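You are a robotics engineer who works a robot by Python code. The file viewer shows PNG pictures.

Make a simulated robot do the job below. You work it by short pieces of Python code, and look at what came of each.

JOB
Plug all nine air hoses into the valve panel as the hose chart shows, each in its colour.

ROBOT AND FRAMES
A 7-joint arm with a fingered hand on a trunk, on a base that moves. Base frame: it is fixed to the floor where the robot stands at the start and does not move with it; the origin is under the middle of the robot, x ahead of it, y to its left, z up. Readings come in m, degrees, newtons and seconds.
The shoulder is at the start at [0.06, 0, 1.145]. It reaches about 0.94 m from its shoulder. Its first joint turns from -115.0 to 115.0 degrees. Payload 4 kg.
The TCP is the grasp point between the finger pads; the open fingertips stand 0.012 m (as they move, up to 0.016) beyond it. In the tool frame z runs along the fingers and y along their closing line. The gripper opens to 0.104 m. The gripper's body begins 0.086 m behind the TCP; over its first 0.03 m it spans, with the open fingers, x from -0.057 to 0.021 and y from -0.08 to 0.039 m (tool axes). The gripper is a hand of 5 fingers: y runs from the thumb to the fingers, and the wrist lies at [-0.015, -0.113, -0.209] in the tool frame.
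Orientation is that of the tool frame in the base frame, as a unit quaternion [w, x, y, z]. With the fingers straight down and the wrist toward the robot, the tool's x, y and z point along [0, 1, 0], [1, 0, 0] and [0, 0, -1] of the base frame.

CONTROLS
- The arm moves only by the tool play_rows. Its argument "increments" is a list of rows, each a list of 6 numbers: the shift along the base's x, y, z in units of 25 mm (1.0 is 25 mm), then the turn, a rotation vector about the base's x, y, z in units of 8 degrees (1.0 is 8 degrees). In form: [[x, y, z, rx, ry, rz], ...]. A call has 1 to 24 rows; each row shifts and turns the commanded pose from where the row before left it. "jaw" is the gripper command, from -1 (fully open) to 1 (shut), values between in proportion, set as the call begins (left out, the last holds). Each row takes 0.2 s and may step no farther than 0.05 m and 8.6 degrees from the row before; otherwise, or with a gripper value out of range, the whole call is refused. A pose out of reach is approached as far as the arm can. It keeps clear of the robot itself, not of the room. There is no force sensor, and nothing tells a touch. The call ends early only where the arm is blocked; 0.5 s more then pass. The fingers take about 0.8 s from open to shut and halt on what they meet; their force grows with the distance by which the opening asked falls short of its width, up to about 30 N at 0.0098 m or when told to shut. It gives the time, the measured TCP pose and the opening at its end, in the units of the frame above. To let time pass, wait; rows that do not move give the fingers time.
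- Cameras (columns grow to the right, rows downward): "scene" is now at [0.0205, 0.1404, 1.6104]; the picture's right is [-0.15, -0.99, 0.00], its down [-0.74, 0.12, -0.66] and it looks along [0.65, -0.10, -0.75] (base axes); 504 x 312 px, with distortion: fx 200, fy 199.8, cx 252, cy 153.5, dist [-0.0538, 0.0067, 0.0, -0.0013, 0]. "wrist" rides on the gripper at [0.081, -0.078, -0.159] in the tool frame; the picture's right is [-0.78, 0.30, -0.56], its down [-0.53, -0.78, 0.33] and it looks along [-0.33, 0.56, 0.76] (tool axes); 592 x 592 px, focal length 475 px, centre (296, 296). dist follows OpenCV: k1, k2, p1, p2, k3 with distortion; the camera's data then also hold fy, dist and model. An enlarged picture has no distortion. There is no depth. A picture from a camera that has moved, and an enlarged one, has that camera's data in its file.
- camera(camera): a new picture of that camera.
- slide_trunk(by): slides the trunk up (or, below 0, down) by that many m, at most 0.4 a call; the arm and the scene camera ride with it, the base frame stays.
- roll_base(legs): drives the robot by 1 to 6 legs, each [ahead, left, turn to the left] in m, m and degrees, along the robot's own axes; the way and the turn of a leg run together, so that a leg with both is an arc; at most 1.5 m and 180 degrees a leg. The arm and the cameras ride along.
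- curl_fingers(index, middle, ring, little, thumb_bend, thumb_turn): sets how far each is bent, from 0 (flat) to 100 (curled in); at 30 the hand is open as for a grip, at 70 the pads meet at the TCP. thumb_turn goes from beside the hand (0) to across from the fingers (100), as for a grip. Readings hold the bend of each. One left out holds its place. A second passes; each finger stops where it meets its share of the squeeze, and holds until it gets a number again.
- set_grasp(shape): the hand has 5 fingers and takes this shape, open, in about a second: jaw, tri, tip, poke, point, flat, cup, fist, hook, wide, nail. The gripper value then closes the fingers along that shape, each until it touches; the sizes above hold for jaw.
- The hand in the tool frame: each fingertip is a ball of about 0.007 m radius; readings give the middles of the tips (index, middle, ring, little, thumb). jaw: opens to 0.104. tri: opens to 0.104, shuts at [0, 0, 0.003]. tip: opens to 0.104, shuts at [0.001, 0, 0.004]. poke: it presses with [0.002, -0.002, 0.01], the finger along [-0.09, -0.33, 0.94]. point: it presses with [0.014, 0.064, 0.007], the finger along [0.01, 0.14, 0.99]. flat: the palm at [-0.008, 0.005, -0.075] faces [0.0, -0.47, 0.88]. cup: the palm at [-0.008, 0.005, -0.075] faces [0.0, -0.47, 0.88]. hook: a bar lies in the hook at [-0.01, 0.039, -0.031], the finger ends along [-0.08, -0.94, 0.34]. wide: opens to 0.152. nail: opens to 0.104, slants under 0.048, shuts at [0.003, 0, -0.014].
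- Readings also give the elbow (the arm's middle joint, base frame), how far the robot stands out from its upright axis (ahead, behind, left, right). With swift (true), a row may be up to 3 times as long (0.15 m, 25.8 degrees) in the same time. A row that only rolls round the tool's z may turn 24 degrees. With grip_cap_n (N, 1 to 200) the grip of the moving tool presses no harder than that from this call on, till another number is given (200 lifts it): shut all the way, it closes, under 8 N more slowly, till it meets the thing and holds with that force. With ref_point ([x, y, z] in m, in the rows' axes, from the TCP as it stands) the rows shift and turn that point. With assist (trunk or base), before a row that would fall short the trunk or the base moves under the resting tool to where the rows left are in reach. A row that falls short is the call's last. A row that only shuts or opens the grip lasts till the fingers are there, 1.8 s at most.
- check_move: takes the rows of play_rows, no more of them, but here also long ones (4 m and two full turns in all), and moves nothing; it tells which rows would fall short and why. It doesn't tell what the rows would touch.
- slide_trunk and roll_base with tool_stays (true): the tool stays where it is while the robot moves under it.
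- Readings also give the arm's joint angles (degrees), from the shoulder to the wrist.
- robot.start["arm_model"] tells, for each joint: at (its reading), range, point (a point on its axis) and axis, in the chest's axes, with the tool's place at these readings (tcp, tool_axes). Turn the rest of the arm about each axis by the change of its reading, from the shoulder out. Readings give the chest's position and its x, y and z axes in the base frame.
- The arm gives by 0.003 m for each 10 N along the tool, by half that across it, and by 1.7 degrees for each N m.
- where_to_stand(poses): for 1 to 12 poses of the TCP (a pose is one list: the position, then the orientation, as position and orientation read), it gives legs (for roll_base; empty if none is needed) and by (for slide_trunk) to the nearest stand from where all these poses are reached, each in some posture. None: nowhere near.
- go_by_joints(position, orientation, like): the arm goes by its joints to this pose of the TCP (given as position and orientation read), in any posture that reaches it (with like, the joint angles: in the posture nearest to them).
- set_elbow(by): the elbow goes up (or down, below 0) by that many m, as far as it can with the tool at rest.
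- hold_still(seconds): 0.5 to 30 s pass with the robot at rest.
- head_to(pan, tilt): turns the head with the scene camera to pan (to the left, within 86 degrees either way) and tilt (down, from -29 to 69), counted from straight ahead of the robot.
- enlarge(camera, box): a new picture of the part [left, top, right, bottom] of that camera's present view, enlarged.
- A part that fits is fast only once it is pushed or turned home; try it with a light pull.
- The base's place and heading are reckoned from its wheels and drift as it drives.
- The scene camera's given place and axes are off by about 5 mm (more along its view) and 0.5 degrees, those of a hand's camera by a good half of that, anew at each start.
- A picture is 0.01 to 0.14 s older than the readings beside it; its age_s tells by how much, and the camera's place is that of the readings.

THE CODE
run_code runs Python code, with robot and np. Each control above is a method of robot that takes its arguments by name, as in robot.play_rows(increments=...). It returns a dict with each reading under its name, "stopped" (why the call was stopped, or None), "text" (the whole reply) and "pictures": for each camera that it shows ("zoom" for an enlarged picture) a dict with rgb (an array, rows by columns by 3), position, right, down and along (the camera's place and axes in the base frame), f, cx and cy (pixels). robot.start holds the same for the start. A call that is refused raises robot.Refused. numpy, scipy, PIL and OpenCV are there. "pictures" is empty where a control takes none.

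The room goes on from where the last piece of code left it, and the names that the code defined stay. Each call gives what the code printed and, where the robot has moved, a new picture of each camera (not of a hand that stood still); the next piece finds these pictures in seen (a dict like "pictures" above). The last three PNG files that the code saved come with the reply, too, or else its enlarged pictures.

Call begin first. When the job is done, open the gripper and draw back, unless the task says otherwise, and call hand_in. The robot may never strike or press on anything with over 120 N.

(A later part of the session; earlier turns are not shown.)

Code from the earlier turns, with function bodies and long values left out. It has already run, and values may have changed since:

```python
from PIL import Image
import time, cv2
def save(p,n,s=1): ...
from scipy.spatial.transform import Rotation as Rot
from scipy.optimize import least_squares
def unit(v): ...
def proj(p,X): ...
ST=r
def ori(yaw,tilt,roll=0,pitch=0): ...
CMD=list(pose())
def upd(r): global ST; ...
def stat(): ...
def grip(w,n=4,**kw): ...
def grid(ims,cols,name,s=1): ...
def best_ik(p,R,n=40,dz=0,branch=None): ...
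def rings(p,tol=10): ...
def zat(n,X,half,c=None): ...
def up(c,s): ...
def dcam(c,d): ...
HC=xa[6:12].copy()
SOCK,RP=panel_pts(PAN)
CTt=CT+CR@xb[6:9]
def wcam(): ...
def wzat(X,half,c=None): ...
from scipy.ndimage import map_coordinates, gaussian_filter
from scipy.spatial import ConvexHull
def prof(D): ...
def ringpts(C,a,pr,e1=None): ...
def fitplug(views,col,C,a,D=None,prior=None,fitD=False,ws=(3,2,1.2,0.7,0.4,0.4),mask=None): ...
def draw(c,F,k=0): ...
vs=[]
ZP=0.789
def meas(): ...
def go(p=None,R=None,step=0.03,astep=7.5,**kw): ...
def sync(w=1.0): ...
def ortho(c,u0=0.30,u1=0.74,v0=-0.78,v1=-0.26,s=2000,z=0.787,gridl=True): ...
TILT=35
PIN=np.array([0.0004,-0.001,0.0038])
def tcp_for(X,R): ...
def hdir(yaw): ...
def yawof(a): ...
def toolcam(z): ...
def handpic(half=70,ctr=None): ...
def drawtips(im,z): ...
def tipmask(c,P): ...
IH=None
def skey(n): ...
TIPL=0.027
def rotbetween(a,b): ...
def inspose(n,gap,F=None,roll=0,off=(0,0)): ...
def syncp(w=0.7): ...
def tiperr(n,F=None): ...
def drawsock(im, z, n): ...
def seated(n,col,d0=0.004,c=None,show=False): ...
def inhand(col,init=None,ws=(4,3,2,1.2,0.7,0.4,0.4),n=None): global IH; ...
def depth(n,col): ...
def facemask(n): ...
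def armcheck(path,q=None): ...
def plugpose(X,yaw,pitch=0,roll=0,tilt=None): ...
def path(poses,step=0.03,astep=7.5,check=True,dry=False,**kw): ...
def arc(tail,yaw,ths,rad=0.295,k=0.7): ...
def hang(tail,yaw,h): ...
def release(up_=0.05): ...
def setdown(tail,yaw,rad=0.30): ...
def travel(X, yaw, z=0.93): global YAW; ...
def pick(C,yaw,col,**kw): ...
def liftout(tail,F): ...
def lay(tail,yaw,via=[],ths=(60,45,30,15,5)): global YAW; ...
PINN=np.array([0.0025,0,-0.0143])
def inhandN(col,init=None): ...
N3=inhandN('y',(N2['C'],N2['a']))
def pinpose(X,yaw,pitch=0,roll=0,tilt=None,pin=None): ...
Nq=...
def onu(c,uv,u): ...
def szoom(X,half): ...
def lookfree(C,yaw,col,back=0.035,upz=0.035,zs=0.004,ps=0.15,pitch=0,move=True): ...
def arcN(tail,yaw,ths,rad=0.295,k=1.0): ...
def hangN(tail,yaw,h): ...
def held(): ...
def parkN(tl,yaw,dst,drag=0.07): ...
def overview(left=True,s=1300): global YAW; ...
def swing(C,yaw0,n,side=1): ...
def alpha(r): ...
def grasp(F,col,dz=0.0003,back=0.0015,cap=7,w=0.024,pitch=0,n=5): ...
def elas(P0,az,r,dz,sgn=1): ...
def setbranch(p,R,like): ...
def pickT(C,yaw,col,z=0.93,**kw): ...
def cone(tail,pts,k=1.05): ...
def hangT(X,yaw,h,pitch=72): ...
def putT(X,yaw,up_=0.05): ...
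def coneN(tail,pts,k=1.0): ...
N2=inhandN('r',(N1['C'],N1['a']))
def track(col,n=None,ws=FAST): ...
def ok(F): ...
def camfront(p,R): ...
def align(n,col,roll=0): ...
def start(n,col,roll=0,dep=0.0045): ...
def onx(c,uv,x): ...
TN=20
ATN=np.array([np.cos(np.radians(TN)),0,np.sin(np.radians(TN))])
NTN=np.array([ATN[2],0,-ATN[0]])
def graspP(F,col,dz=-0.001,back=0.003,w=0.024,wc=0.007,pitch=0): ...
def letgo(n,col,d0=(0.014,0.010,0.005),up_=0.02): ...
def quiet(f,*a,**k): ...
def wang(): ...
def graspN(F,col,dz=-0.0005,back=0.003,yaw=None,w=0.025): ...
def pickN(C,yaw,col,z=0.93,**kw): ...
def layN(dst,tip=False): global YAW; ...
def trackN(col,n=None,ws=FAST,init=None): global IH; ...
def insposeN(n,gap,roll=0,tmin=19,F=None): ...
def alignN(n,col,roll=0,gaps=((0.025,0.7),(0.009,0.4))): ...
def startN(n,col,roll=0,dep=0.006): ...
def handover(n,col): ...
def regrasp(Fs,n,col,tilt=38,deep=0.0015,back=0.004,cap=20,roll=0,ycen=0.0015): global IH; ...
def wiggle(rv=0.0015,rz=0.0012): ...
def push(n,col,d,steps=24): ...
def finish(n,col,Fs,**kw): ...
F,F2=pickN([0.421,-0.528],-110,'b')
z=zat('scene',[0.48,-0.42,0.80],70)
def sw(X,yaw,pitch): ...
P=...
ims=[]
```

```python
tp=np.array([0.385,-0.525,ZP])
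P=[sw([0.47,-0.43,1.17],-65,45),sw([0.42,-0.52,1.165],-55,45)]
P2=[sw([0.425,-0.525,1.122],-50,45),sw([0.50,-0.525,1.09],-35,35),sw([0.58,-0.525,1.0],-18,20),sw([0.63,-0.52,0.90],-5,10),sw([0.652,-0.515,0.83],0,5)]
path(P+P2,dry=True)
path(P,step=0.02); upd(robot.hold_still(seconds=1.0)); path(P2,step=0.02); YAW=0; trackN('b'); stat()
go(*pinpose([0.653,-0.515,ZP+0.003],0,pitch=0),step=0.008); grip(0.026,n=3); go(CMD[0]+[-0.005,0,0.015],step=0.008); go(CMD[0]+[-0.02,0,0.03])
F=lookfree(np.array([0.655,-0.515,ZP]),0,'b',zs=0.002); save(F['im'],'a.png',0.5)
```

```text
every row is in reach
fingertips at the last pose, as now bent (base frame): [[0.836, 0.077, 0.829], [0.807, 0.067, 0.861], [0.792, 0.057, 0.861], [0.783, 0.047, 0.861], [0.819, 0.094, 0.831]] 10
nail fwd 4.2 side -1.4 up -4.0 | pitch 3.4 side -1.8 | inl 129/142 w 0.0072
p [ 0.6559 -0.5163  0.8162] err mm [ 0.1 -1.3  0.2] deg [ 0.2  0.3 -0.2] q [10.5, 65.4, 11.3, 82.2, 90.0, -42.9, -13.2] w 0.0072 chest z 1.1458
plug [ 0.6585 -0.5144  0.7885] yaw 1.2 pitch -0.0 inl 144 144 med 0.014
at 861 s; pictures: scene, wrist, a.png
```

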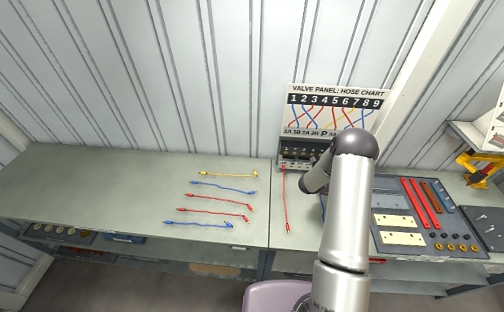

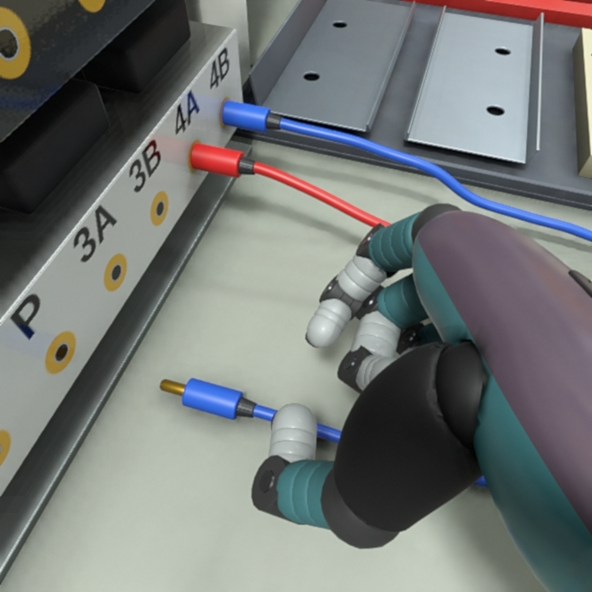

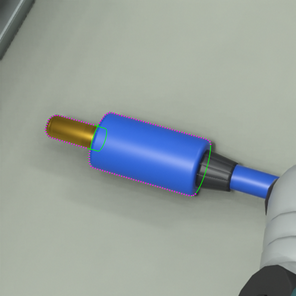

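```python
def lower_from_table(F,n,col,roll=-3):
    S=SOCK[skey(n)]
    R=ori(F['yaw'],TN); assert camfront(F['C']-F['a']*0.003-R@PINN,R)<0.705,'camera'
    F1=graspN(F,col); go(CMD[0]+[-0.002,0,0.016],step=0.008); F2=trackN(col,init=(F1['C'],F1['a'])); assert ok(F2)
    C=F['C']; path([pinpose([0.652,0.75*C[1]+0.25*S[1],0.835],F['yaw']*0.6,pitch=5),pinpose([0.652,S[1],0.839],0)],step=0.015); assert ok(trackN(col))
    return capture_and_finish(n,col,roll)
def capture_and_finish(n,col,roll=-3):
    (g,log)=quiet(alignN,n,col,roll=roll); print(log.splitlines()[-2:]); assert g
    d,im=startN(n,col,roll=roll)
    Fs=handover(n,col)
    if not(1.8<Fs['depth']<10 and Fs['inl']>80): grid([im,Fs['im']],2,'a.png',0.6); raise Exception('not started')
    for k in range(3):
        Fs,ims=finish(n,col,Fs)
        if Fs['depth']>12.9 or Fs['inl']<60: break
    grid(ims,3,'a.png',0.5); return Fs
Fs=lower_from_table(F,'3B','b')
```

```text
nail fwd 3.3 side -1.6 up 1.2 pitch -3.1 side 0.4 inl 138/148 w 0.0089
nail fwd 3.4 side -1.2 up 0.0 | pitch 5.9 side -2.5 | inl 140/141 w 0.0088
nail fwd 3.7 side -1.5 up 0.6 | pitch -4.1 side 3.9 | inl 139/150 w 0.0088
['nail fwd 3.7 side -1.4 up 2.2 | pitch -5.1 side 5.3 | inl 131/154 w 0.0091', '  tip rel socket u -2.8 v -0.3 z -0.0 | yaw 0.1 pitch 0.0']
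nail fwd 0.2 side -1.8 up -2.5 | pitch 19.8 side -1.2 | inl 91/102 w 0.0077
depth [-0.1  4.6  6.8] lag [-0.4  1.3  0.6] camfront 0.7089950562400977
3B depth 8.0 v -0.6 z 0.2 yaw -2.0 pitch 0.9 inl 12/26
Traceback (most recent call last):
  File "code87", line 17, in <module>
    Fs=lower_from_table(F,'3B','b')
  File "code87", line 7, in lower_from_table
    return capture_and_finish(n,col,roll)
  File "code87", line 12, in capture_and_finish
    if not(1.8<Fs['depth']<10 and Fs['inl']>80): grid([im,Fs['im']],2,'a.png',0.6); raise Exception('not started')
                                                                                    ^^^^^^^^^^^^^^^^^^^^^^^^^^^^^^
Exception: not started
at 885 s; pictures: scene, wrist, a.png
```

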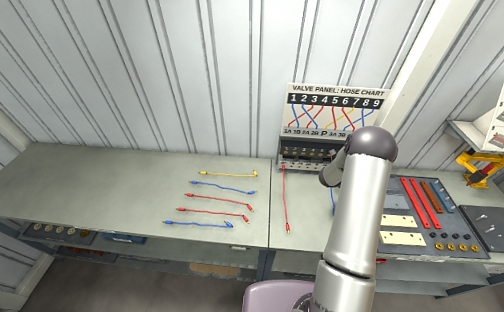

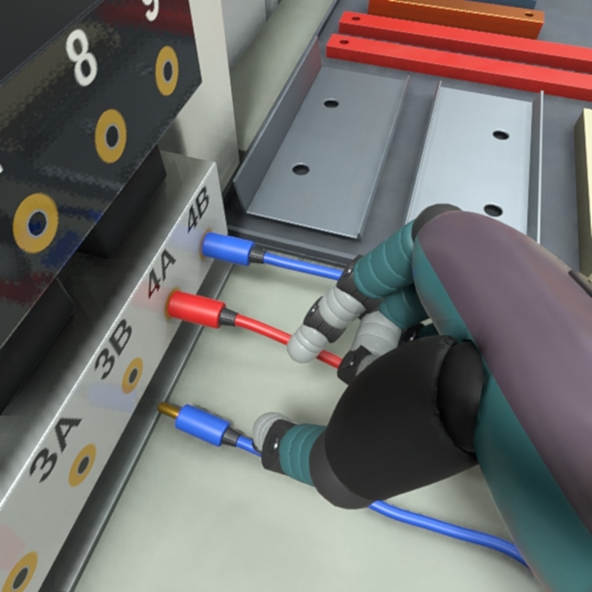

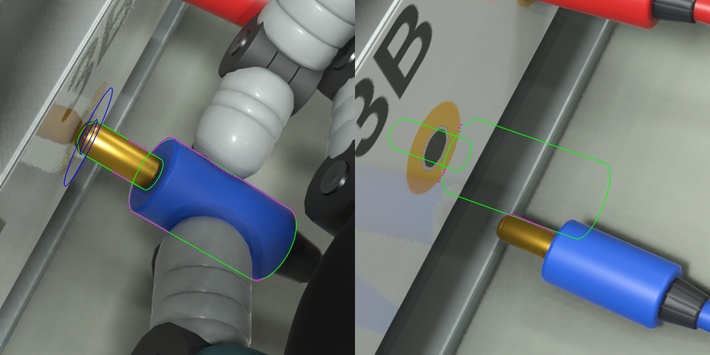

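```python
import glob,os
fs=sorted(glob.glob('*_zoom.png'),key=lambda s:int(s.split('_')[0])); print(len(fs),fs[-10:])
ZN=handpic(80,PINN+ATN*0.008)
def loadz(f): return dict({k:v for k,v in ZN.items() if k not in('rgb','_s')},rgb=np.array(Image.open(f).convert('RGB')))
TEST=[loadz(f) for f in fs[-8:-2]]
grid([t['rgb'][90:480,60:520] for t in TEST],3,'a.png',0.9)
```

```text
0 []
Traceback (most recent call last):
  File "code88", line 7, in <module>
    grid([t['rgb'][90:480,60:520] for t in TEST],3,'a.png',0.9)
    ~~~~^^^^^^^^^^^^^^^^^^^^^^^^^^^^^^^^^^^^^^^^^^^^^^^^^^^^^^^
  File "code11", line 7, in grid
    h=max(i.shape[0] for i in ims); w=max(i.shape[1] for i in ims); rows=-(-len(ims)//cols)
ValueError: max() iterable argument is empty
at 885 s; pictures: 1178_zoom.png
```

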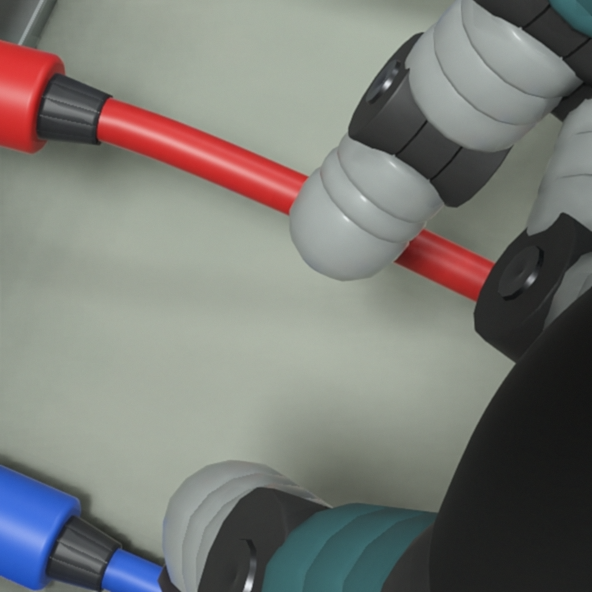

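```python
def nscore(rgb,col):
    f=rgb.astype(float); R,G,B=f[...,0],f[...,1],f[...,2]; s=R+G+B+40
    v={'r':R-np.maximum(G,B),'b':B-np.maximum(R,G*0.9),'y':np.minimum(R,G*1.2)-B,'s':np.minimum(R,G*1.3)-B}[col]
    return gaussian_filter(np.minimum(v/s*330,75),0.8)
def sil(c,C,a,D,sp=5):
    out=[]; hulls=[]
    for part,pr in enumerate(prof(D)):
        uv=proj(c,ringpts(C,a,pr)); h=ConvexHull(uv).vertices; hulls.append(uv[h].astype(np.float32))
        i0=h; i1=np.roll(h,-1); d=uv[i1]-uv[i0]; l=np.linalg.norm(d,axis=1); cum=np.r_[0,np.cumsum(l)]
        s=np.arange(0,cum[-1],sp); k=np.searchsorted(cum,s,side='right')-1; t=(s-cum[k])/l[k]
        n=np.c_[d[k,1],-d[k,0]]/l[k,None]; P=uv[i0[k]]+d[k]*t[:,None]
        out.append([part,i0[k],i1[k],t,P,n])
    col=proj(c,ringpts(C,a,[(-D[1]/2,0.0056),(-D[1]/2-0.009,0.004)])); col=col[ConvexHull(col).vertices].astype(np.float32)
    mm=c['f']/np.linalg.norm(C-c['position'])*0.001
    front=(c['position']-C-a*D[1]/2)@a>0; rear=(c['position']-C+a*D[1]/2)@a<0
    def outside(P,h): return np.array([cv2.pointPolygonTest(h,tuple(map(float,p)),True)<-0.4*mm for p in P])
    b,s_=out
    kb=np.ones(len(b[4]),bool); ks=np.ones(len(s_[4]),bool)
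    if front: kb&=outside(b[4],hulls[1])
    else: ks&=outside(s_[4],hulls[0])
    if rear: kb&=outside(b[4],col)
    for o,keep in((b,kb),(s_,ks)):
        for j in range(1,6): o[j]=o[j][keep]
    return out,mm
def edges(c,col,C,a,D,wmm,mask=None):
    S_=c.setdefault('_s',{}); S,mm=sil(c,C,a,D); res=[]; H,W_=c['rgb'].shape[:2]
    if 'rgb' not in S_: S_['rgb']=[gaussian_filter(c['rgb'][...,i].astype(float),0.8) for i in range(3)]
    for part,i0,i1,t,P,n in S:
        k=col if part==0 else 's'
        if 'n'+k not in S_: S_['n'+k]=nscore(c['rgb'],k)
        w=max(3,wmm*mm); o=np.arange(-w-3,w+3.01,0.5); Q=P[:,None]+o[None,:,None]*n[:,None]; xy=[Q[...,1],Q[...,0]]
        v=map_coordinates(S_['n'+k],xy,order=1,mode='nearest'); g=(v[:,:-8]-v[:,8:]); oo=o[4:-4]; thr=20
        if wmm<=0.45:
            I=np.stack([map_coordinates(ch,xy,order=1,mode='nearest') for ch in S_['rgb']],-1)
            g=np.linalg.norm(I[:,:-8]-I[:,8:],axis=-1)*(v[:,:6].mean(1)>(25 if part==0 else 15))[:,None]; thr=22
        j=np.argmax(g[:,1:-1]*np.exp(-0.5*(oo[1:-1]/(1.2*w))**2),1)+1; ii=np.arange(len(j))
        gm=g[ii,j]; den=g[ii,j-1]-2*gm+g[ii,j+1]
        off=oo[j]+np.clip(0.5*(g[ii,j-1]-g[ii,j+1])/np.where(den<-1e-6,den,-1e9),-1,1)*0.5
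        E=P+off[:,None]*n
        ok_=(gm>thr)&(E[:,0]>3)&(E[:,1]>3)&(E[:,0]<W_-4)&(E[:,1]<H-4)
        if mask is not None: ok_&=~mask(c,P)
        res.append((part,i0[ok_],i1[ok_],t[ok_],E[ok_],n[ok_]))
    return res,mm
Fc=fitplug(vs,'r',[0.6643,-0.3067,0.7889],[1,-0.0065,0],fitD=True,ws=(1,0.7,0.4,0.4,0.4,0.4)); print(Fc['D']*1000,Fc['C'],Fc['a'],Fc['inl'],Fc['n'],Fc['med'])
DIM=Fc['D'].copy()
def multi(z,col,C0,a0,pr,mask=None,dps=(0,-9,9),ws=(2.5,1.5,0.8,0.4,0.4,0.4),axis=np.array([0,1.,0]),verbose=False):
    out=[]
    for dp in dps:
        try: G=fitplug([z],col,C0,Rot.from_rotvec(axis*np.radians(dp)).apply(a0),prior=pr,ws=ws,mask=mask)
        except Exception: continue
        out.append(G)
        if verbose: print('   ',dp,G['inl'],G['n'],round(G['med'],3),'pitch %.1f up %.1f'%(np.degrees(np.arctan2(G['a']@NTN,G['a']@ATN)),(G['C']-PINN)@NTN*1e3))
    return max(out,key=lambda G:G['inl']-300*G['med']) if out else None
prN=lambda C_,a_:[(C_[1]+0.001)/0.003,a_[1]/0.25,((C_-PINN)@NTN)/0.004]
t0=time.time(); ims=[]
for nm,Fv,col in [('F2',F2,'b'),('Nq',Nq,None),('N3',N3,'y'),('N2',N2,'r')]:
    if col is None: continue
    z=dict(Fv['views'][0]); z.pop('_s',None); print(nm)
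    G=multi(z,col,Fv['C'],Fv['a'],prN,verbose=True); ims.append(draw(z,G)[130:450,70:500])
print(time.time()-t0); grid(ims,3,'a.png',0.9)
```

```text
[ 6.9139 25.9085  2.9168 13.9936  0.3492  1.1032] [ 0.6643 -0.3067  0.7888] [ 1.     -0.007   0.0029] 461 479 0.03744342564417795
F2
    0 189 197 0.037 pitch 1.6 up -0.2
    -9 189 197 0.037 pitch 1.6 up -0.2
    9 189 197 0.037 pitch 1.6 up -0.2
N3
    0 173 197 0.025 pitch 8.7 up 0.0
    -9 173 197 0.025 pitch 8.7 up 0.0
    9 173 197 0.025 pitch 8.7 up 0.0
N2
    0 154 195 0.03 pitch 11.6 up 0.9
    -9 154 195 0.03 pitch 11.6 up 0.9
    9 154 195 0.03 pitch 11.6 up 0.9
4.053710222244263
at 885 s; pictures: a.png
```

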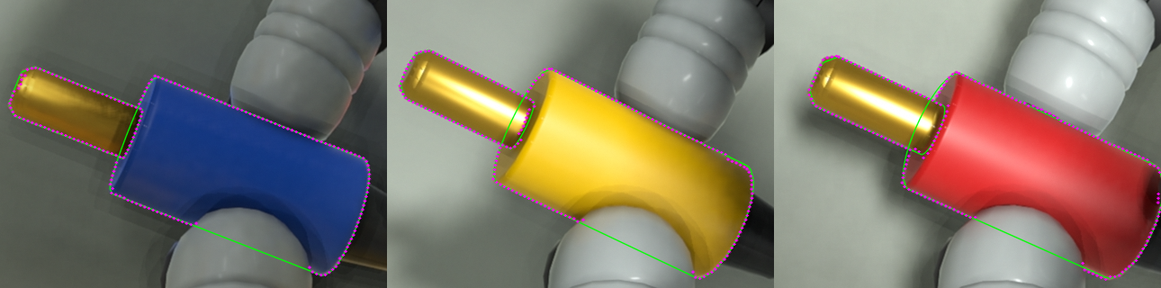

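```python
YAW=0; travel(np.array([0.56,-0.2,0]),45,z=0.95)
upd(robot.set_grasp(shape='nail')); grip(0.03,n=3,grip_cap_n=200)
CAL=[]
for col,C in (('b',[0.598,0.122]),('r',[0.521,0.12])):
    C=np.r_[C,ZP]; travel(C-hdir(90)*0.035,90); sync()
    F=lookfree(C,90,col,zs=0.0005,ps=0.01)
    for t in (24,20,14,8):
        R=ori(F['yaw'],t); G=F['C']-F['a']*0.003+[0,0,0.007]
        go(G-R@PINN,R); c,p,Rm=meas(); z=handpic(80,PINN+ATN*0.008-NTN*0.004)
        Ct=Rm.T@(F['C']-p); at=Rm.T@hdir(F['yaw']); CAL.append((col,t,z,Ct,at))
    go(CMD[0]+[0,0,0.06],ori(90,TILT))
def evalcal():
    for col,t,z,Ct,at in CAL:
        z=dict(z); z.pop('_s',None)
        G=multi(z,col,Ct,at,lambda C_,a_:[(C_[1]-Ct[1])/0.003,a_[1]/0.25,((C_-Ct)@NTN)/0.004],dps=(-5,5))
        n_=np.array([at[2],0,-at[0]]); e=(G['C']+G['a']*TIPL-Ct-at*TIPL)*1e3
        print(col,t,'pitch err %.1f  centre up err %.1f  tip up err %.1f side %.1f  inl %d/%d'%(np.degrees(G['a']@n_),(G['C']-Ct)@n_*1e3,e@n_,e[1],G['inl'],G['n']))
evalcal(); grid([c_[2] for c_ in CAL[1::4]],2,'a.png',0.6)
```

```text
plug [0.5959 0.1211 0.7887] yaw 89.5 pitch -0.0 inl 155 158 med 0.020
plug [0.5211 0.1197 0.7886] yaw 87.2 pitch -0.0 inl 148 154 med 0.027
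b 24 pitch err -0.5  centre up err 0.2  tip up err -0.1 side -0.4  inl 208/213
b 20 pitch err -1.9  centre up err 1.5  tip up err 0.6 side 0.2  inl 188/214
b 14 pitch err -1.8  centre up err 1.5  tip up err 0.7 side 0.2  inl 193/215
b 8 pitch err 1.0  centre up err 1.5  tip up err 1.9 side -0.7  inl 198/218
r 24 pitch err -0.4  centre up err 0.6  tip up err 0.4 side -1.0  inl 205/214
r 20 pitch err -1.8  centre up err 1.7  tip up err 0.8 side -1.8  inl 193/217
r 14 pitch err 5.2  centre up err 1.6  tip up err 4.1 side -2.5  inl 177/216
r 8 pitch err 7.2  centre up err 2.6  tip up err 6.0 side -3.4  inl 160/215
at 909 s; pictures: scene, wrist, a.png
```

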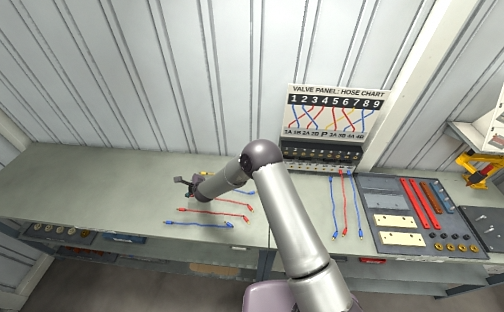

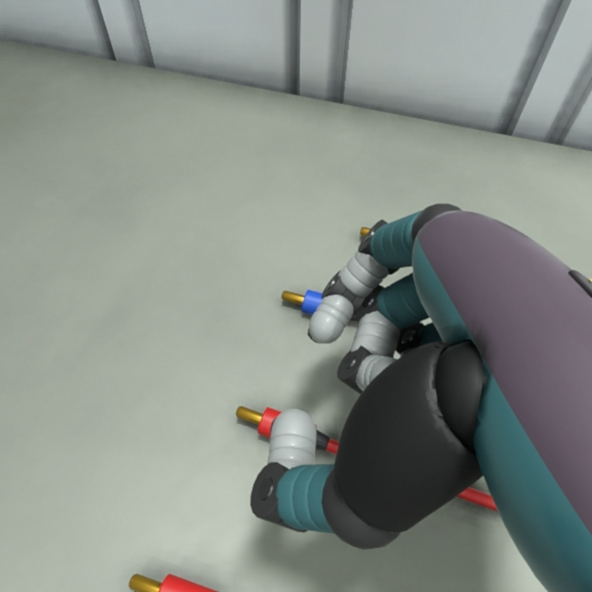

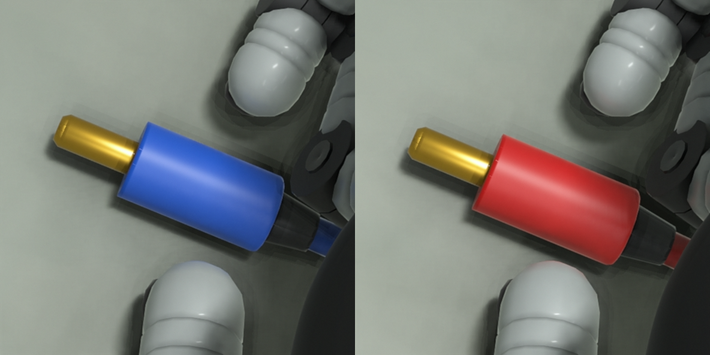

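```python
ims=[]
for i in (3,6):
    col,t,z,Ct,at=CAL[i]; z=dict(z); z.pop('_s',None)
    G=multi(z,col,Ct,at,lambda C_,a_:[(C_[1]-Ct[1])/0.003,a_[1]/0.25,((C_-Ct)@NTN)/0.004],dps=(0,))
    s=2.2; im=up(z,s)
    for pr in prof(DIM):
        uv=proj(z,ringpts(G['C'],G['a'],pr)); h=(uv[ConvexHull(uv).vertices]+0.5)*s-0.5
        cv2.polylines(im,[(h*16).astype(np.int32)],True,(0,255,0),1,cv2.LINE_AA,4)
    for e in G['ED'][0][0]:
        for p in e[4]: cv2.circle(im,tuple((((p+0.5)*s-0.5)*16).astype(int).tolist()),20,(255,0,255),-1,cv2.LINE_AA,4)
    uv=proj(z,G['C']+G['a']*0.007)*s; ims.append(im[int(uv[1]-260):int(uv[1]+260),int(uv[0]-400):int(uv[0]+420)])
grid(ims,1,'a.png')
```

```text
at 909 s; pictures: a.png
```

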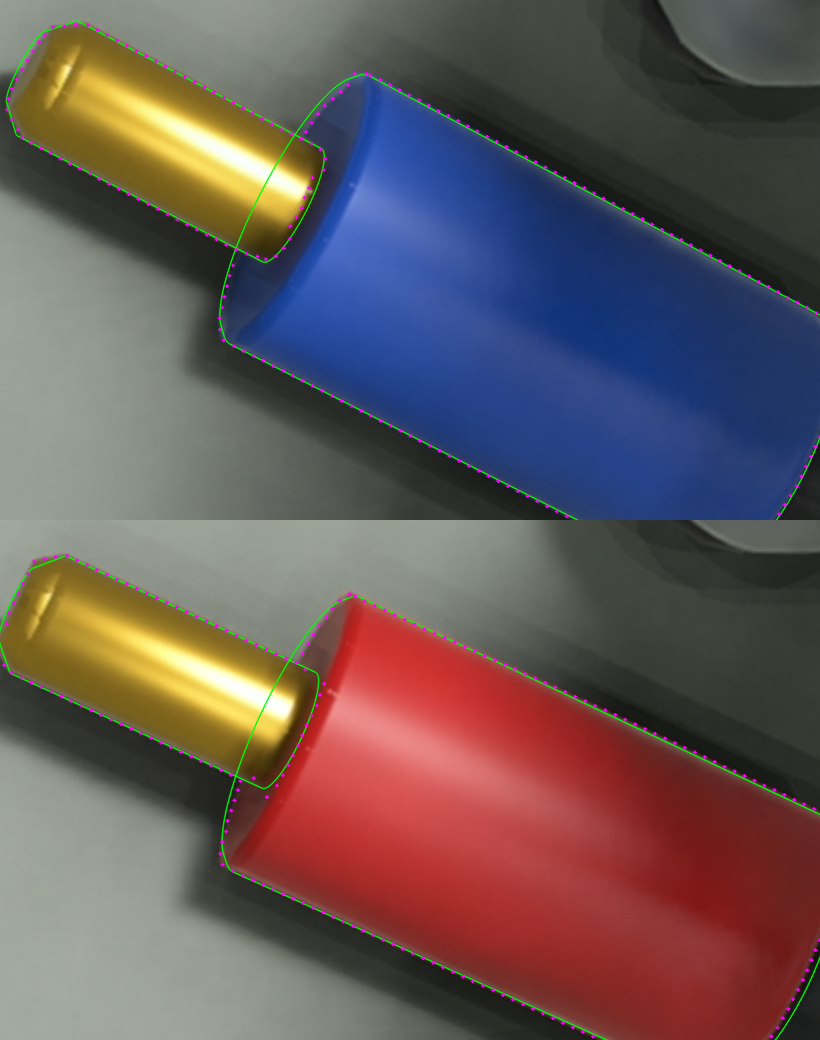

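```python
import inspect
def prof(D):
    rb,Lb,rs,Ls,cr,cs=D; cb=0.0003; k=0.293
    return [np.array([(-Lb/2,rb-cr),(-Lb/2+k*cr,rb-k*cr),(-Lb/2+cr,rb),(Lb/2-cb,rb),(Lb/2,rb-cb)]),np.array([(Lb/2,rs),(Lb/2+Ls-cs,rs),(Lb/2+Ls-0.35*cs,rs-0.3*cs),(Lb/2+Ls,rs-0.9*cs)])]
_sil=sil
def sil(c,C,a,D,sp=5):
    out,mm=_sil(c,C,a,D,sp); o=out[1]
    uv=proj(c,[C+a*(D[1]/2+0.001),C+a*0.03]); d=unit(uv[1]-uv[0]); keep=((o[4]-uv[0])@d>0)&~((o[5]@d)<-0.3)
    for j in range(1,6): o[j]=o[j][keep]
    return out,mm
def inplug(z,Ct,at):
    n_=unit(np.array([at[2],0,-at[0]])); Q=np.array([at,np.cross(n_,at),n_]); q=dict(z); q.pop('_s',None)
    q['position']=Q@(z['position']-Ct)
    for k in('right','down','along'): q[k]=Q@z[k]
    return q
D0=DIM.copy(); D0[4]=0.001; Ds=[]
Fc=fitplug(vs,'r',[0.6643,-0.3067,0.7889],[1,-0.0065,0],D=D0,fitD=True,ws=(1,0.7,0.4,0.4,0.4)); print(Fc['D']*1000,Fc['a'],Fc['inl'],Fc['n'],Fc['med']); Ds.append(Fc['D'])
for col,sl in(('b',CAL[:4]),('r',CAL[4:])):
    Fc=fitplug([inplug(*c_[2:]) for c_ in sl],col,[0,0,0],[1,0,0],D=D0,fitD=True,prior=lambda C_,a_:list(C_/0.0004)+[a_[2]/0.004],ws=(1.5,0.7,0.4,0.4,0.4)); print(Fc['D']*1000,Fc['C']*1e3,Fc['a'],Fc['inl'],Fc['n'],Fc['med']); Ds.append(Fc['D'])
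DIM=np.mean(Ds,0); evalcal()
```

```text
[ 6.9149 26.0613  2.9221 14.2196  0.7635  1.7792] [ 1.     -0.0067  0.0033] 462 475 0.03711238270276135
[ 6.9836 25.9882  2.9628 13.9849  0.7586  1.3117] [-0.1617 -0.1999  0.1821] [ 1.      0.0057 -0.0011] 800 814 0.02604528331997141
[ 7.0335 26.0991  2.9849 14.0247  0.8574  1.274 ] [-0.0716  0.528  -0.1941] [ 1.      0.0013 -0.0008] 797 816 0.02741165634516697
b 24 pitch err -0.6  centre up err -0.6  tip up err -0.9 side -0.0  inl 209/212
b 20 pitch err -1.0  centre up err 0.2  tip up err -0.2 side 0.6  inl 197/199
b 14 pitch err -0.5  centre up err 0.4  tip up err 0.1 side 0.4  inl 196/201
b 8 pitch err 0.4  centre up err 0.7  tip up err 0.9 side -0.2  inl 193/202
r 24 pitch err -0.3  centre up err -0.2  tip up err -0.3 side -0.7  inl 206/212
r 20 pitch err -0.7  centre up err 0.1  tip up err -0.2 side -1.3  inl 199/201
r 14 pitch err -1.0  centre up err 1.0  tip up err 0.5 side -0.8  inl 194/200
r 8 pitch err 1.0  centre up err 1.1  tip up err 1.6 side -1.2  inl 193/201
at 909 s; pictures: none, as the robot has not moved
```

```python
DIM=np.array([6.99,26.03,2.97,14.0,0.8,1.3])*1e-3
def trackN(col,n=None,init=None,full=True):
    global IH
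    z=handpic(80,PINN+ATN*0.008); C0,a0=init or (IH['C'],IH['a'])
    def msk(cc,P):
        uv=proj(cc,[C0+a0*0.0165,C0]); d=unit(uv[1]-uv[0]); return (P-uv[0])@d<0
    F=multi(z,col,C0,a0,prN,mask=msk if n else None,dps=(0,-7) if full else (0,))
    if F is None or F['inl']<0.8*max(F['n'],90):
        G=multi(z,col,C0,a0,prN,mask=msk if n else None,dps=(0,-15),ws=(5,4,3,2,1.2,0.7,0.4,0.4))
        if G is not None and (F is None or G['inl']>F['inl']): F=G
    if F is None: print('fit failed'); return dict(im=z['rgb'],inl=0,n=0,C=C0,a=a0,views=[z],up=-9,fwd=-9,pitch=0,side=0)
    d=(F['C']-PINN)*1000; a=F['a']; F.update(fwd=d@ATN,up=d@NTN,pitch=np.degrees(np.arctan2(a@NTN,a@ATN)),side=np.degrees(np.arcsin(a[1])))
    print('nail fwd %.1f side %.1f up %.1f | pitch %.1f side %.1f | inl %d/%d w %.4f'%(F['fwd'],d[1],F['up'],F['pitch'],F['side'],F['inl'],F['n'],ST['grip_width']))
    F['im']=draw(z,F); IH=F; return F
def inhandN(col,init=None): return trackN(col,init=init or (PINN+ATN*0.003,ATN),full=False)
YAW=90; z=overview(left=False)
```

```text
at 917 s; pictures: scene, wrist, a.png
```

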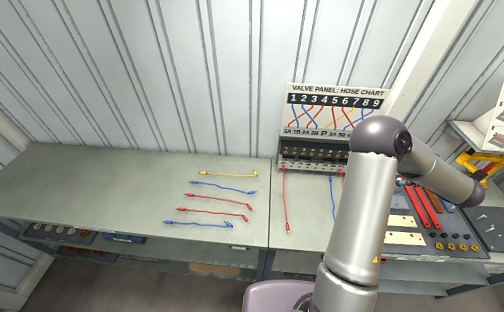

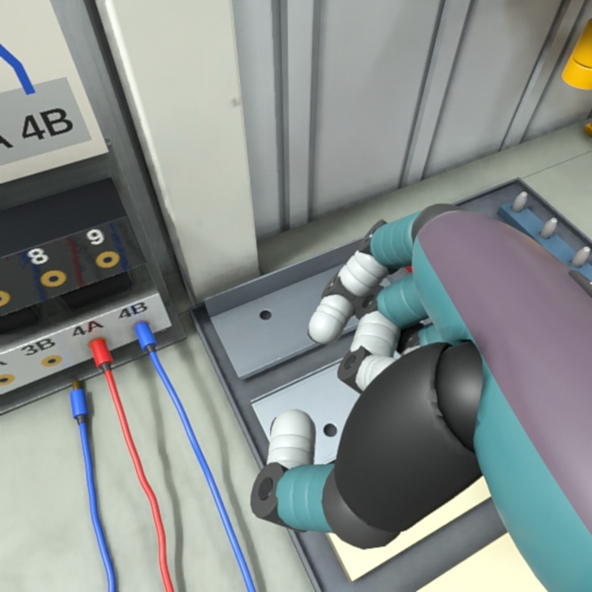

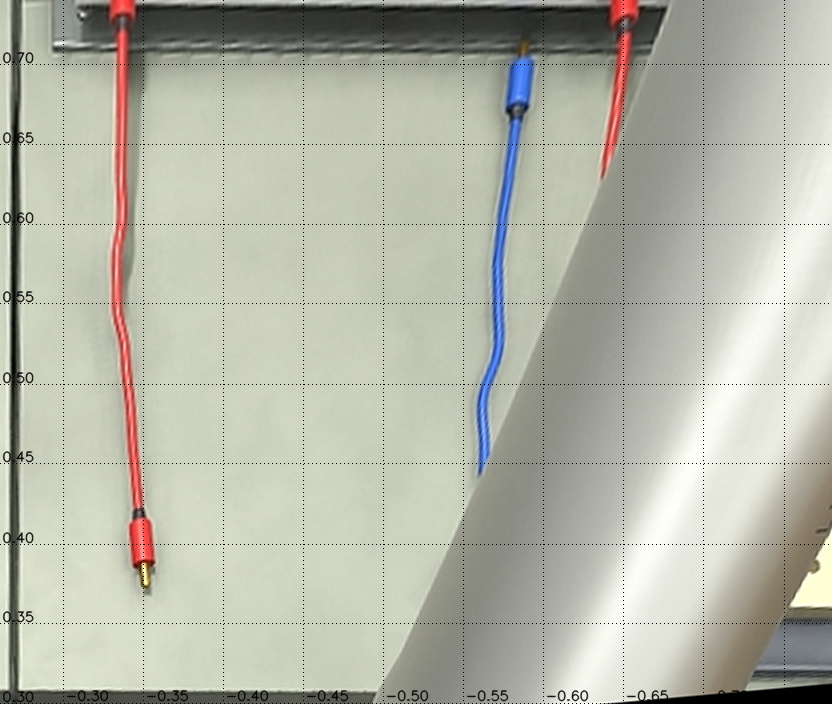

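```python
upd(robot.set_grasp(shape='tip')); grip(0.002,n=3,grip_cap_n=200)
setbranch(*plugpose([0.55,-0.585,0.93],90,tilt=10),[45,50,15,90,-70,-15,50]); YAW=90
go(*plugpose([0.55,-0.5865,0.85],90,tilt=-6)); c=sync(); 
save(ortho(c,u0=0.335,u1=0.735,v0=-0.70,v1=-0.40,s=1500),'a.png'); stat()
```

```text
p [ 0.5513 -0.5863  0.8544] err mm [ 0.3  0.7 -0.7] deg [ 0. -0.  0.] q [56.3, 58.3, 38.1, 100.7, -119.7, 12.2, 71.4] w 0.0003 chest z 1.1447
at 930 s; pictures: scene, wrist, a.png
```

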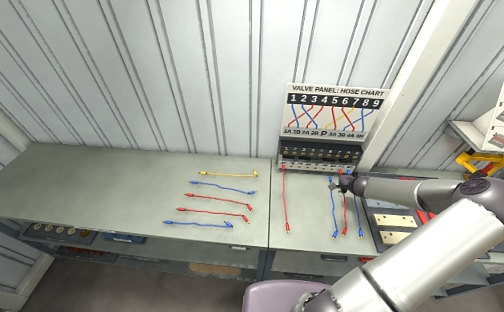

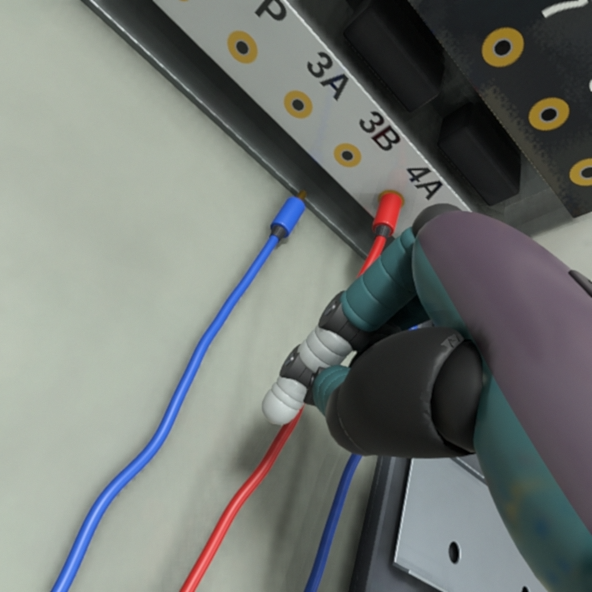

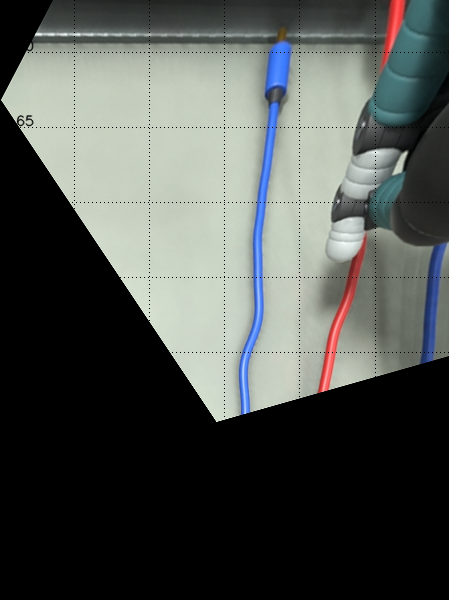

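```python
go(*plugpose([0.56,-0.591,0.83],90,tilt=-6)); go(*plugpose([0.56,-0.591,ZP+0.0015],90,tilt=-6),step=0.008)
go(*plugpose([0.553,-0.505,ZP+0.0015],90,tilt=-6),step=0.008)
go(CMD[0]+[0,-0.008,0.0]); go(CMD[0]+[0,0,0.07]); c=sync(); grip(0.025,n=3)
YAW=90; z=overview(left=False)
```

```text
at 943 s; pictures: scene, wrist, a.png
```

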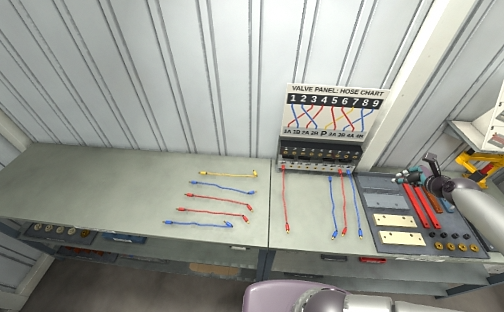

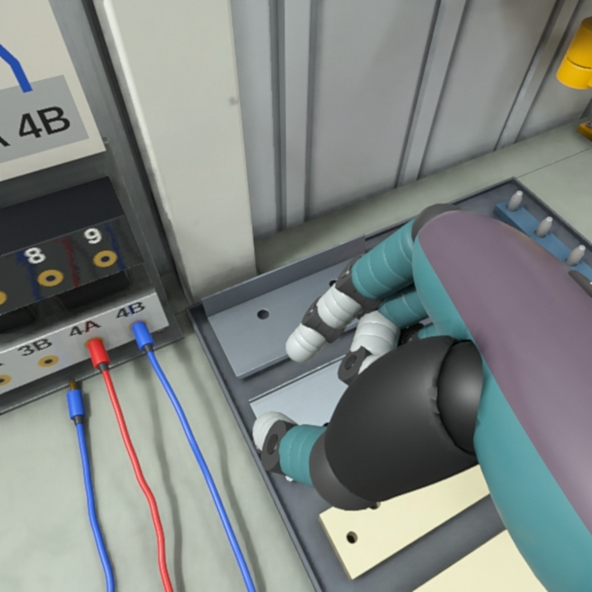

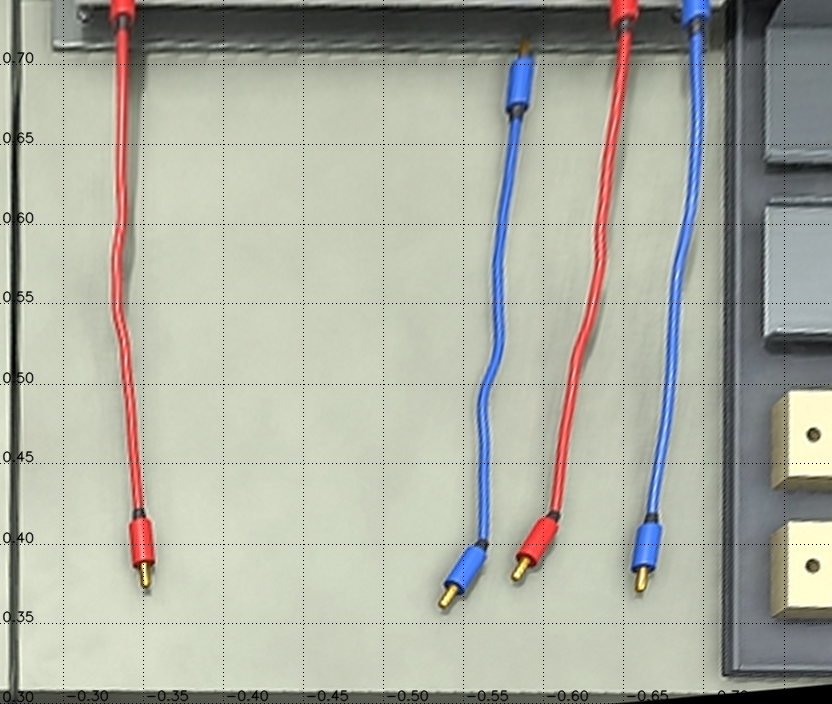

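```python
setbranch(*plugpose([0.58,-0.56,0.95],0),[10,40,5,110,75,-40,10]); YAW=0
C=np.array([0.685,-0.586,ZP]); travel(C-hdir(-4)*0.04,-4,z=0.9); sync()
F=lookfree(C,-4,'b',zs=0.002); assert F['inl']>100
F1=grasp(F,'b'); c1=wcam()
go(CMD[0]+[0,0,0.004]); go(*plugpose([0.672,-0.575,ZP+0.005],-2),step=0.008); go(*plugpose([0.654,-0.53,ZP+0.004],5),step=0.008); print(held()); release(0.07)
upd(robot.set_grasp(shape='nail')); grip(0.025,n=3,grip_cap_n=200)
F=lookfree(np.array([0.655,-0.53,ZP]),5,'b',zs=0.002); grid([c1,F['im']],2,'a.png',0.6)
```

```text
plug [ 0.6837 -0.5838  0.7855] yaw -5.5 pitch 2.9 inl 150 159 med 0.032
inhand fwd 0.0 side 1.7 up -6.3 | pitch 1.8 side 0.6 | inl 122/145 med 0.057 w 0.0014
False
plug [ 0.6537 -0.5296  0.7842] yaw 9.0 pitch 1.1 inl 154 158 med 0.043
at 966 s; pictures: scene, wrist, a.png
```

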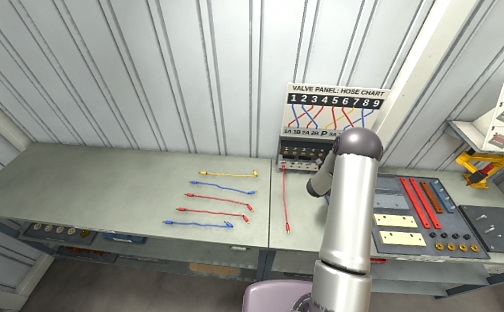

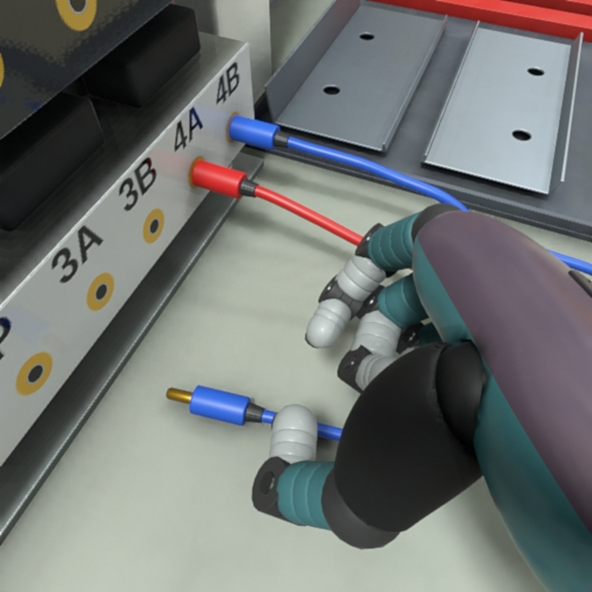

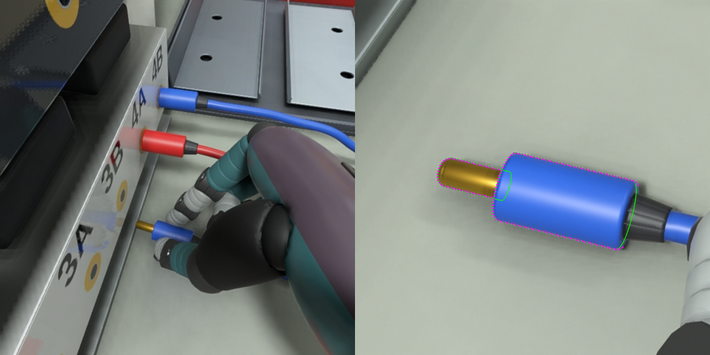

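```python
def pnp_free(c):
    o=rings(c,14); ks=list(o)
    f=lambda d:np.r_[((proj(dcam(c,d),[SOCK[k] for k in ks])-[o[k][0] for k in ks])/0.2).ravel(),d[:3]/0.01,d[3:]/0.01]
    s=least_squares(f,np.zeros(6),x_scale=1e-3); return (s.x*1e3).round(1),len(ks),round(s.cost,1)
print(ST['text']); print(HC,CTt,PIN,ZP,DIM)
for X,yw in (([0.58,-0.45,0.90],20),([0.55,-0.42,0.95],45)):
    go(*plugpose(X,yw)); upd(robot.hold_still(seconds=0.5)); c=wcam(); print(pnp_free(c), (meas()[1]-CMD[0])*1e3)
YAW=45
```

```text
t: 965.7
position: [0.8161, 0.0452, 0.8263]
orientation: [-0.125, 0.868, 0.394, 0.275]
grip_width: 0.0257
shape: nail
bend: [71.0, 93.0, 95.0, 96.0, 50.0, 100.0]
fingertips: [[0.0034, 0.0198, -0.0141], [-0.0092, -0.0031, -0.0472], [-0.0254, -0.0068, -0.0552], [-0.0358, -0.0077, -0.0612], [0.0018, -0.021, -0.0149]]
joint angles: [9.7, 60.6, 2.9, 98.2, 58.0, -36.6, 23.6]
elbow: [0.5493, -0.0678, 1.3167]
joints allow a turn about the tool's z of: [290.0, -340.0]
trunk travel left (down, up): [-0.726, 0.264]
robot x, y, heading: [0.2521, -0.2792, 43.7]
stands out: [0.638, 0.276, 0.276, 0.276]
chest position: [0.252, -0.2765, 1.1457]
chest axes: [[0.7231, 0.6907, -0.0019], [-0.6907, 0.7231, -0.0003], [0.0012, 0.0015, 1.0]]
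head pan, tilt: [5.0, 45.0]
[-0.      0.0005  0.002   0.0012 -0.0049 -0.0023] [ 0.0809 -0.0772 -0.1577] [ 0.0004 -0.001   0.0038] 0.789 [0.007  0.026  0.003  0.014  0.0008 0.0013]
(array([-0.5, -0.1, -1. , -0.8, -0.4,  0. ]), 10, np.float64(0.9)) [-0.0642  0.1356  1.88  ]
(array([-0.6,  0.2, -0.3,  0.2, -0.2, -0.2]), 14, np.float64(1.9)) [ 0.0352 -1.2211  1.5996]
at 970 s; pictures: scene, wrist
```

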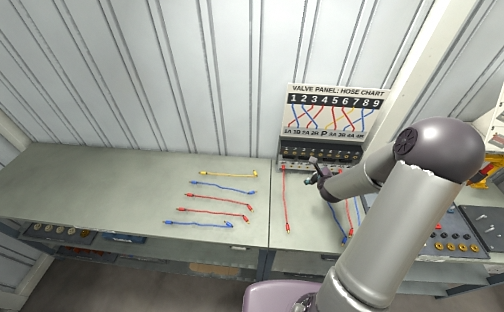

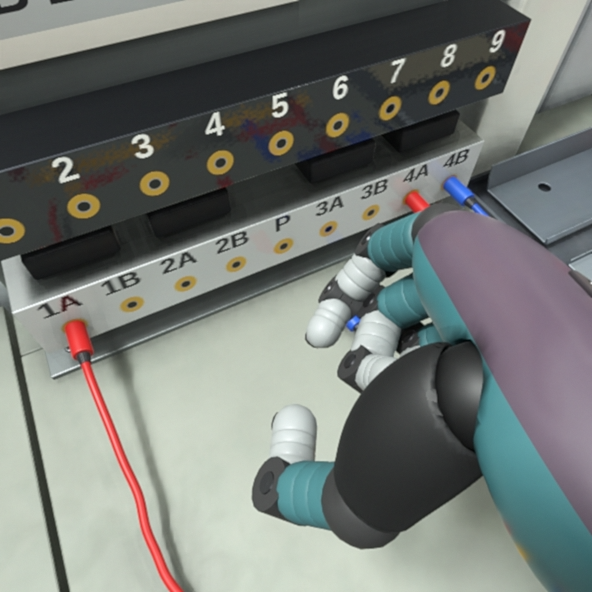

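```python
C=np.array([0.6537,-0.5296,0.787]); V3=[]
for X,yw,tl_,rl in (([0.62,-0.53,0.83],5,35,0),([0.61,-0.575,0.84],45,35,0),([0.615,-0.52,0.83],12,25,-18)):
    go(*plugpose(X,yw,tilt=tl_,roll=rl)); upd(robot.hold_still(seconds=0.5)); c,k,d=syncp(); z=wzat(C+hdir(9)*0.005,75,c)
    for kk in('position','right','down','along'): z[kk]=c[kk]
    V3.append(z)
Fc=fitplug(V3,'b',C,hdir(9),fitD=True,ws=(3,2,1.2,0.7,0.4,0.4,0.4)); print(Fc['C'],Fc['a'],Fc['D']*1e3,Fc['inl'],Fc['n'],Fc['dv']*1e3)
for v in V3:
    G=fitplug([v],'b',Fc['C'],Fc['a'],ws=(0.7,0.4,0.4)); print((G['C']-Fc['C'])*1e3,G['a'])
YAW=12; go(*plugpose([0.60,-0.53,0.86],5))
```

```text
[ 0.6521 -0.5291  0.7887] [0.9888 0.1491 0.0057] [ 6.906  26.0902  2.9135 14.0735  0.9378  1.6124] 444 449 [[-0.1115  0.0236  0.2694]
 [ 0.0243  0.0099 -0.1278]
 [ 0.0873 -0.0334 -0.1416]]
[ 1.7597 -1.4249 -4.6853] [0.9875 0.1561 0.024 ]
[ 0.881   0.0858 -1.4486] [ 0.9889  0.1483 -0.0017]
[ 0.4078 -0.862  -1.1246] [0.9884 0.1515 0.0087]
at 978 s; pictures: scene, wrist, 1282_zoom.png, 1286_zoom.png, 1290_zoom.png
```

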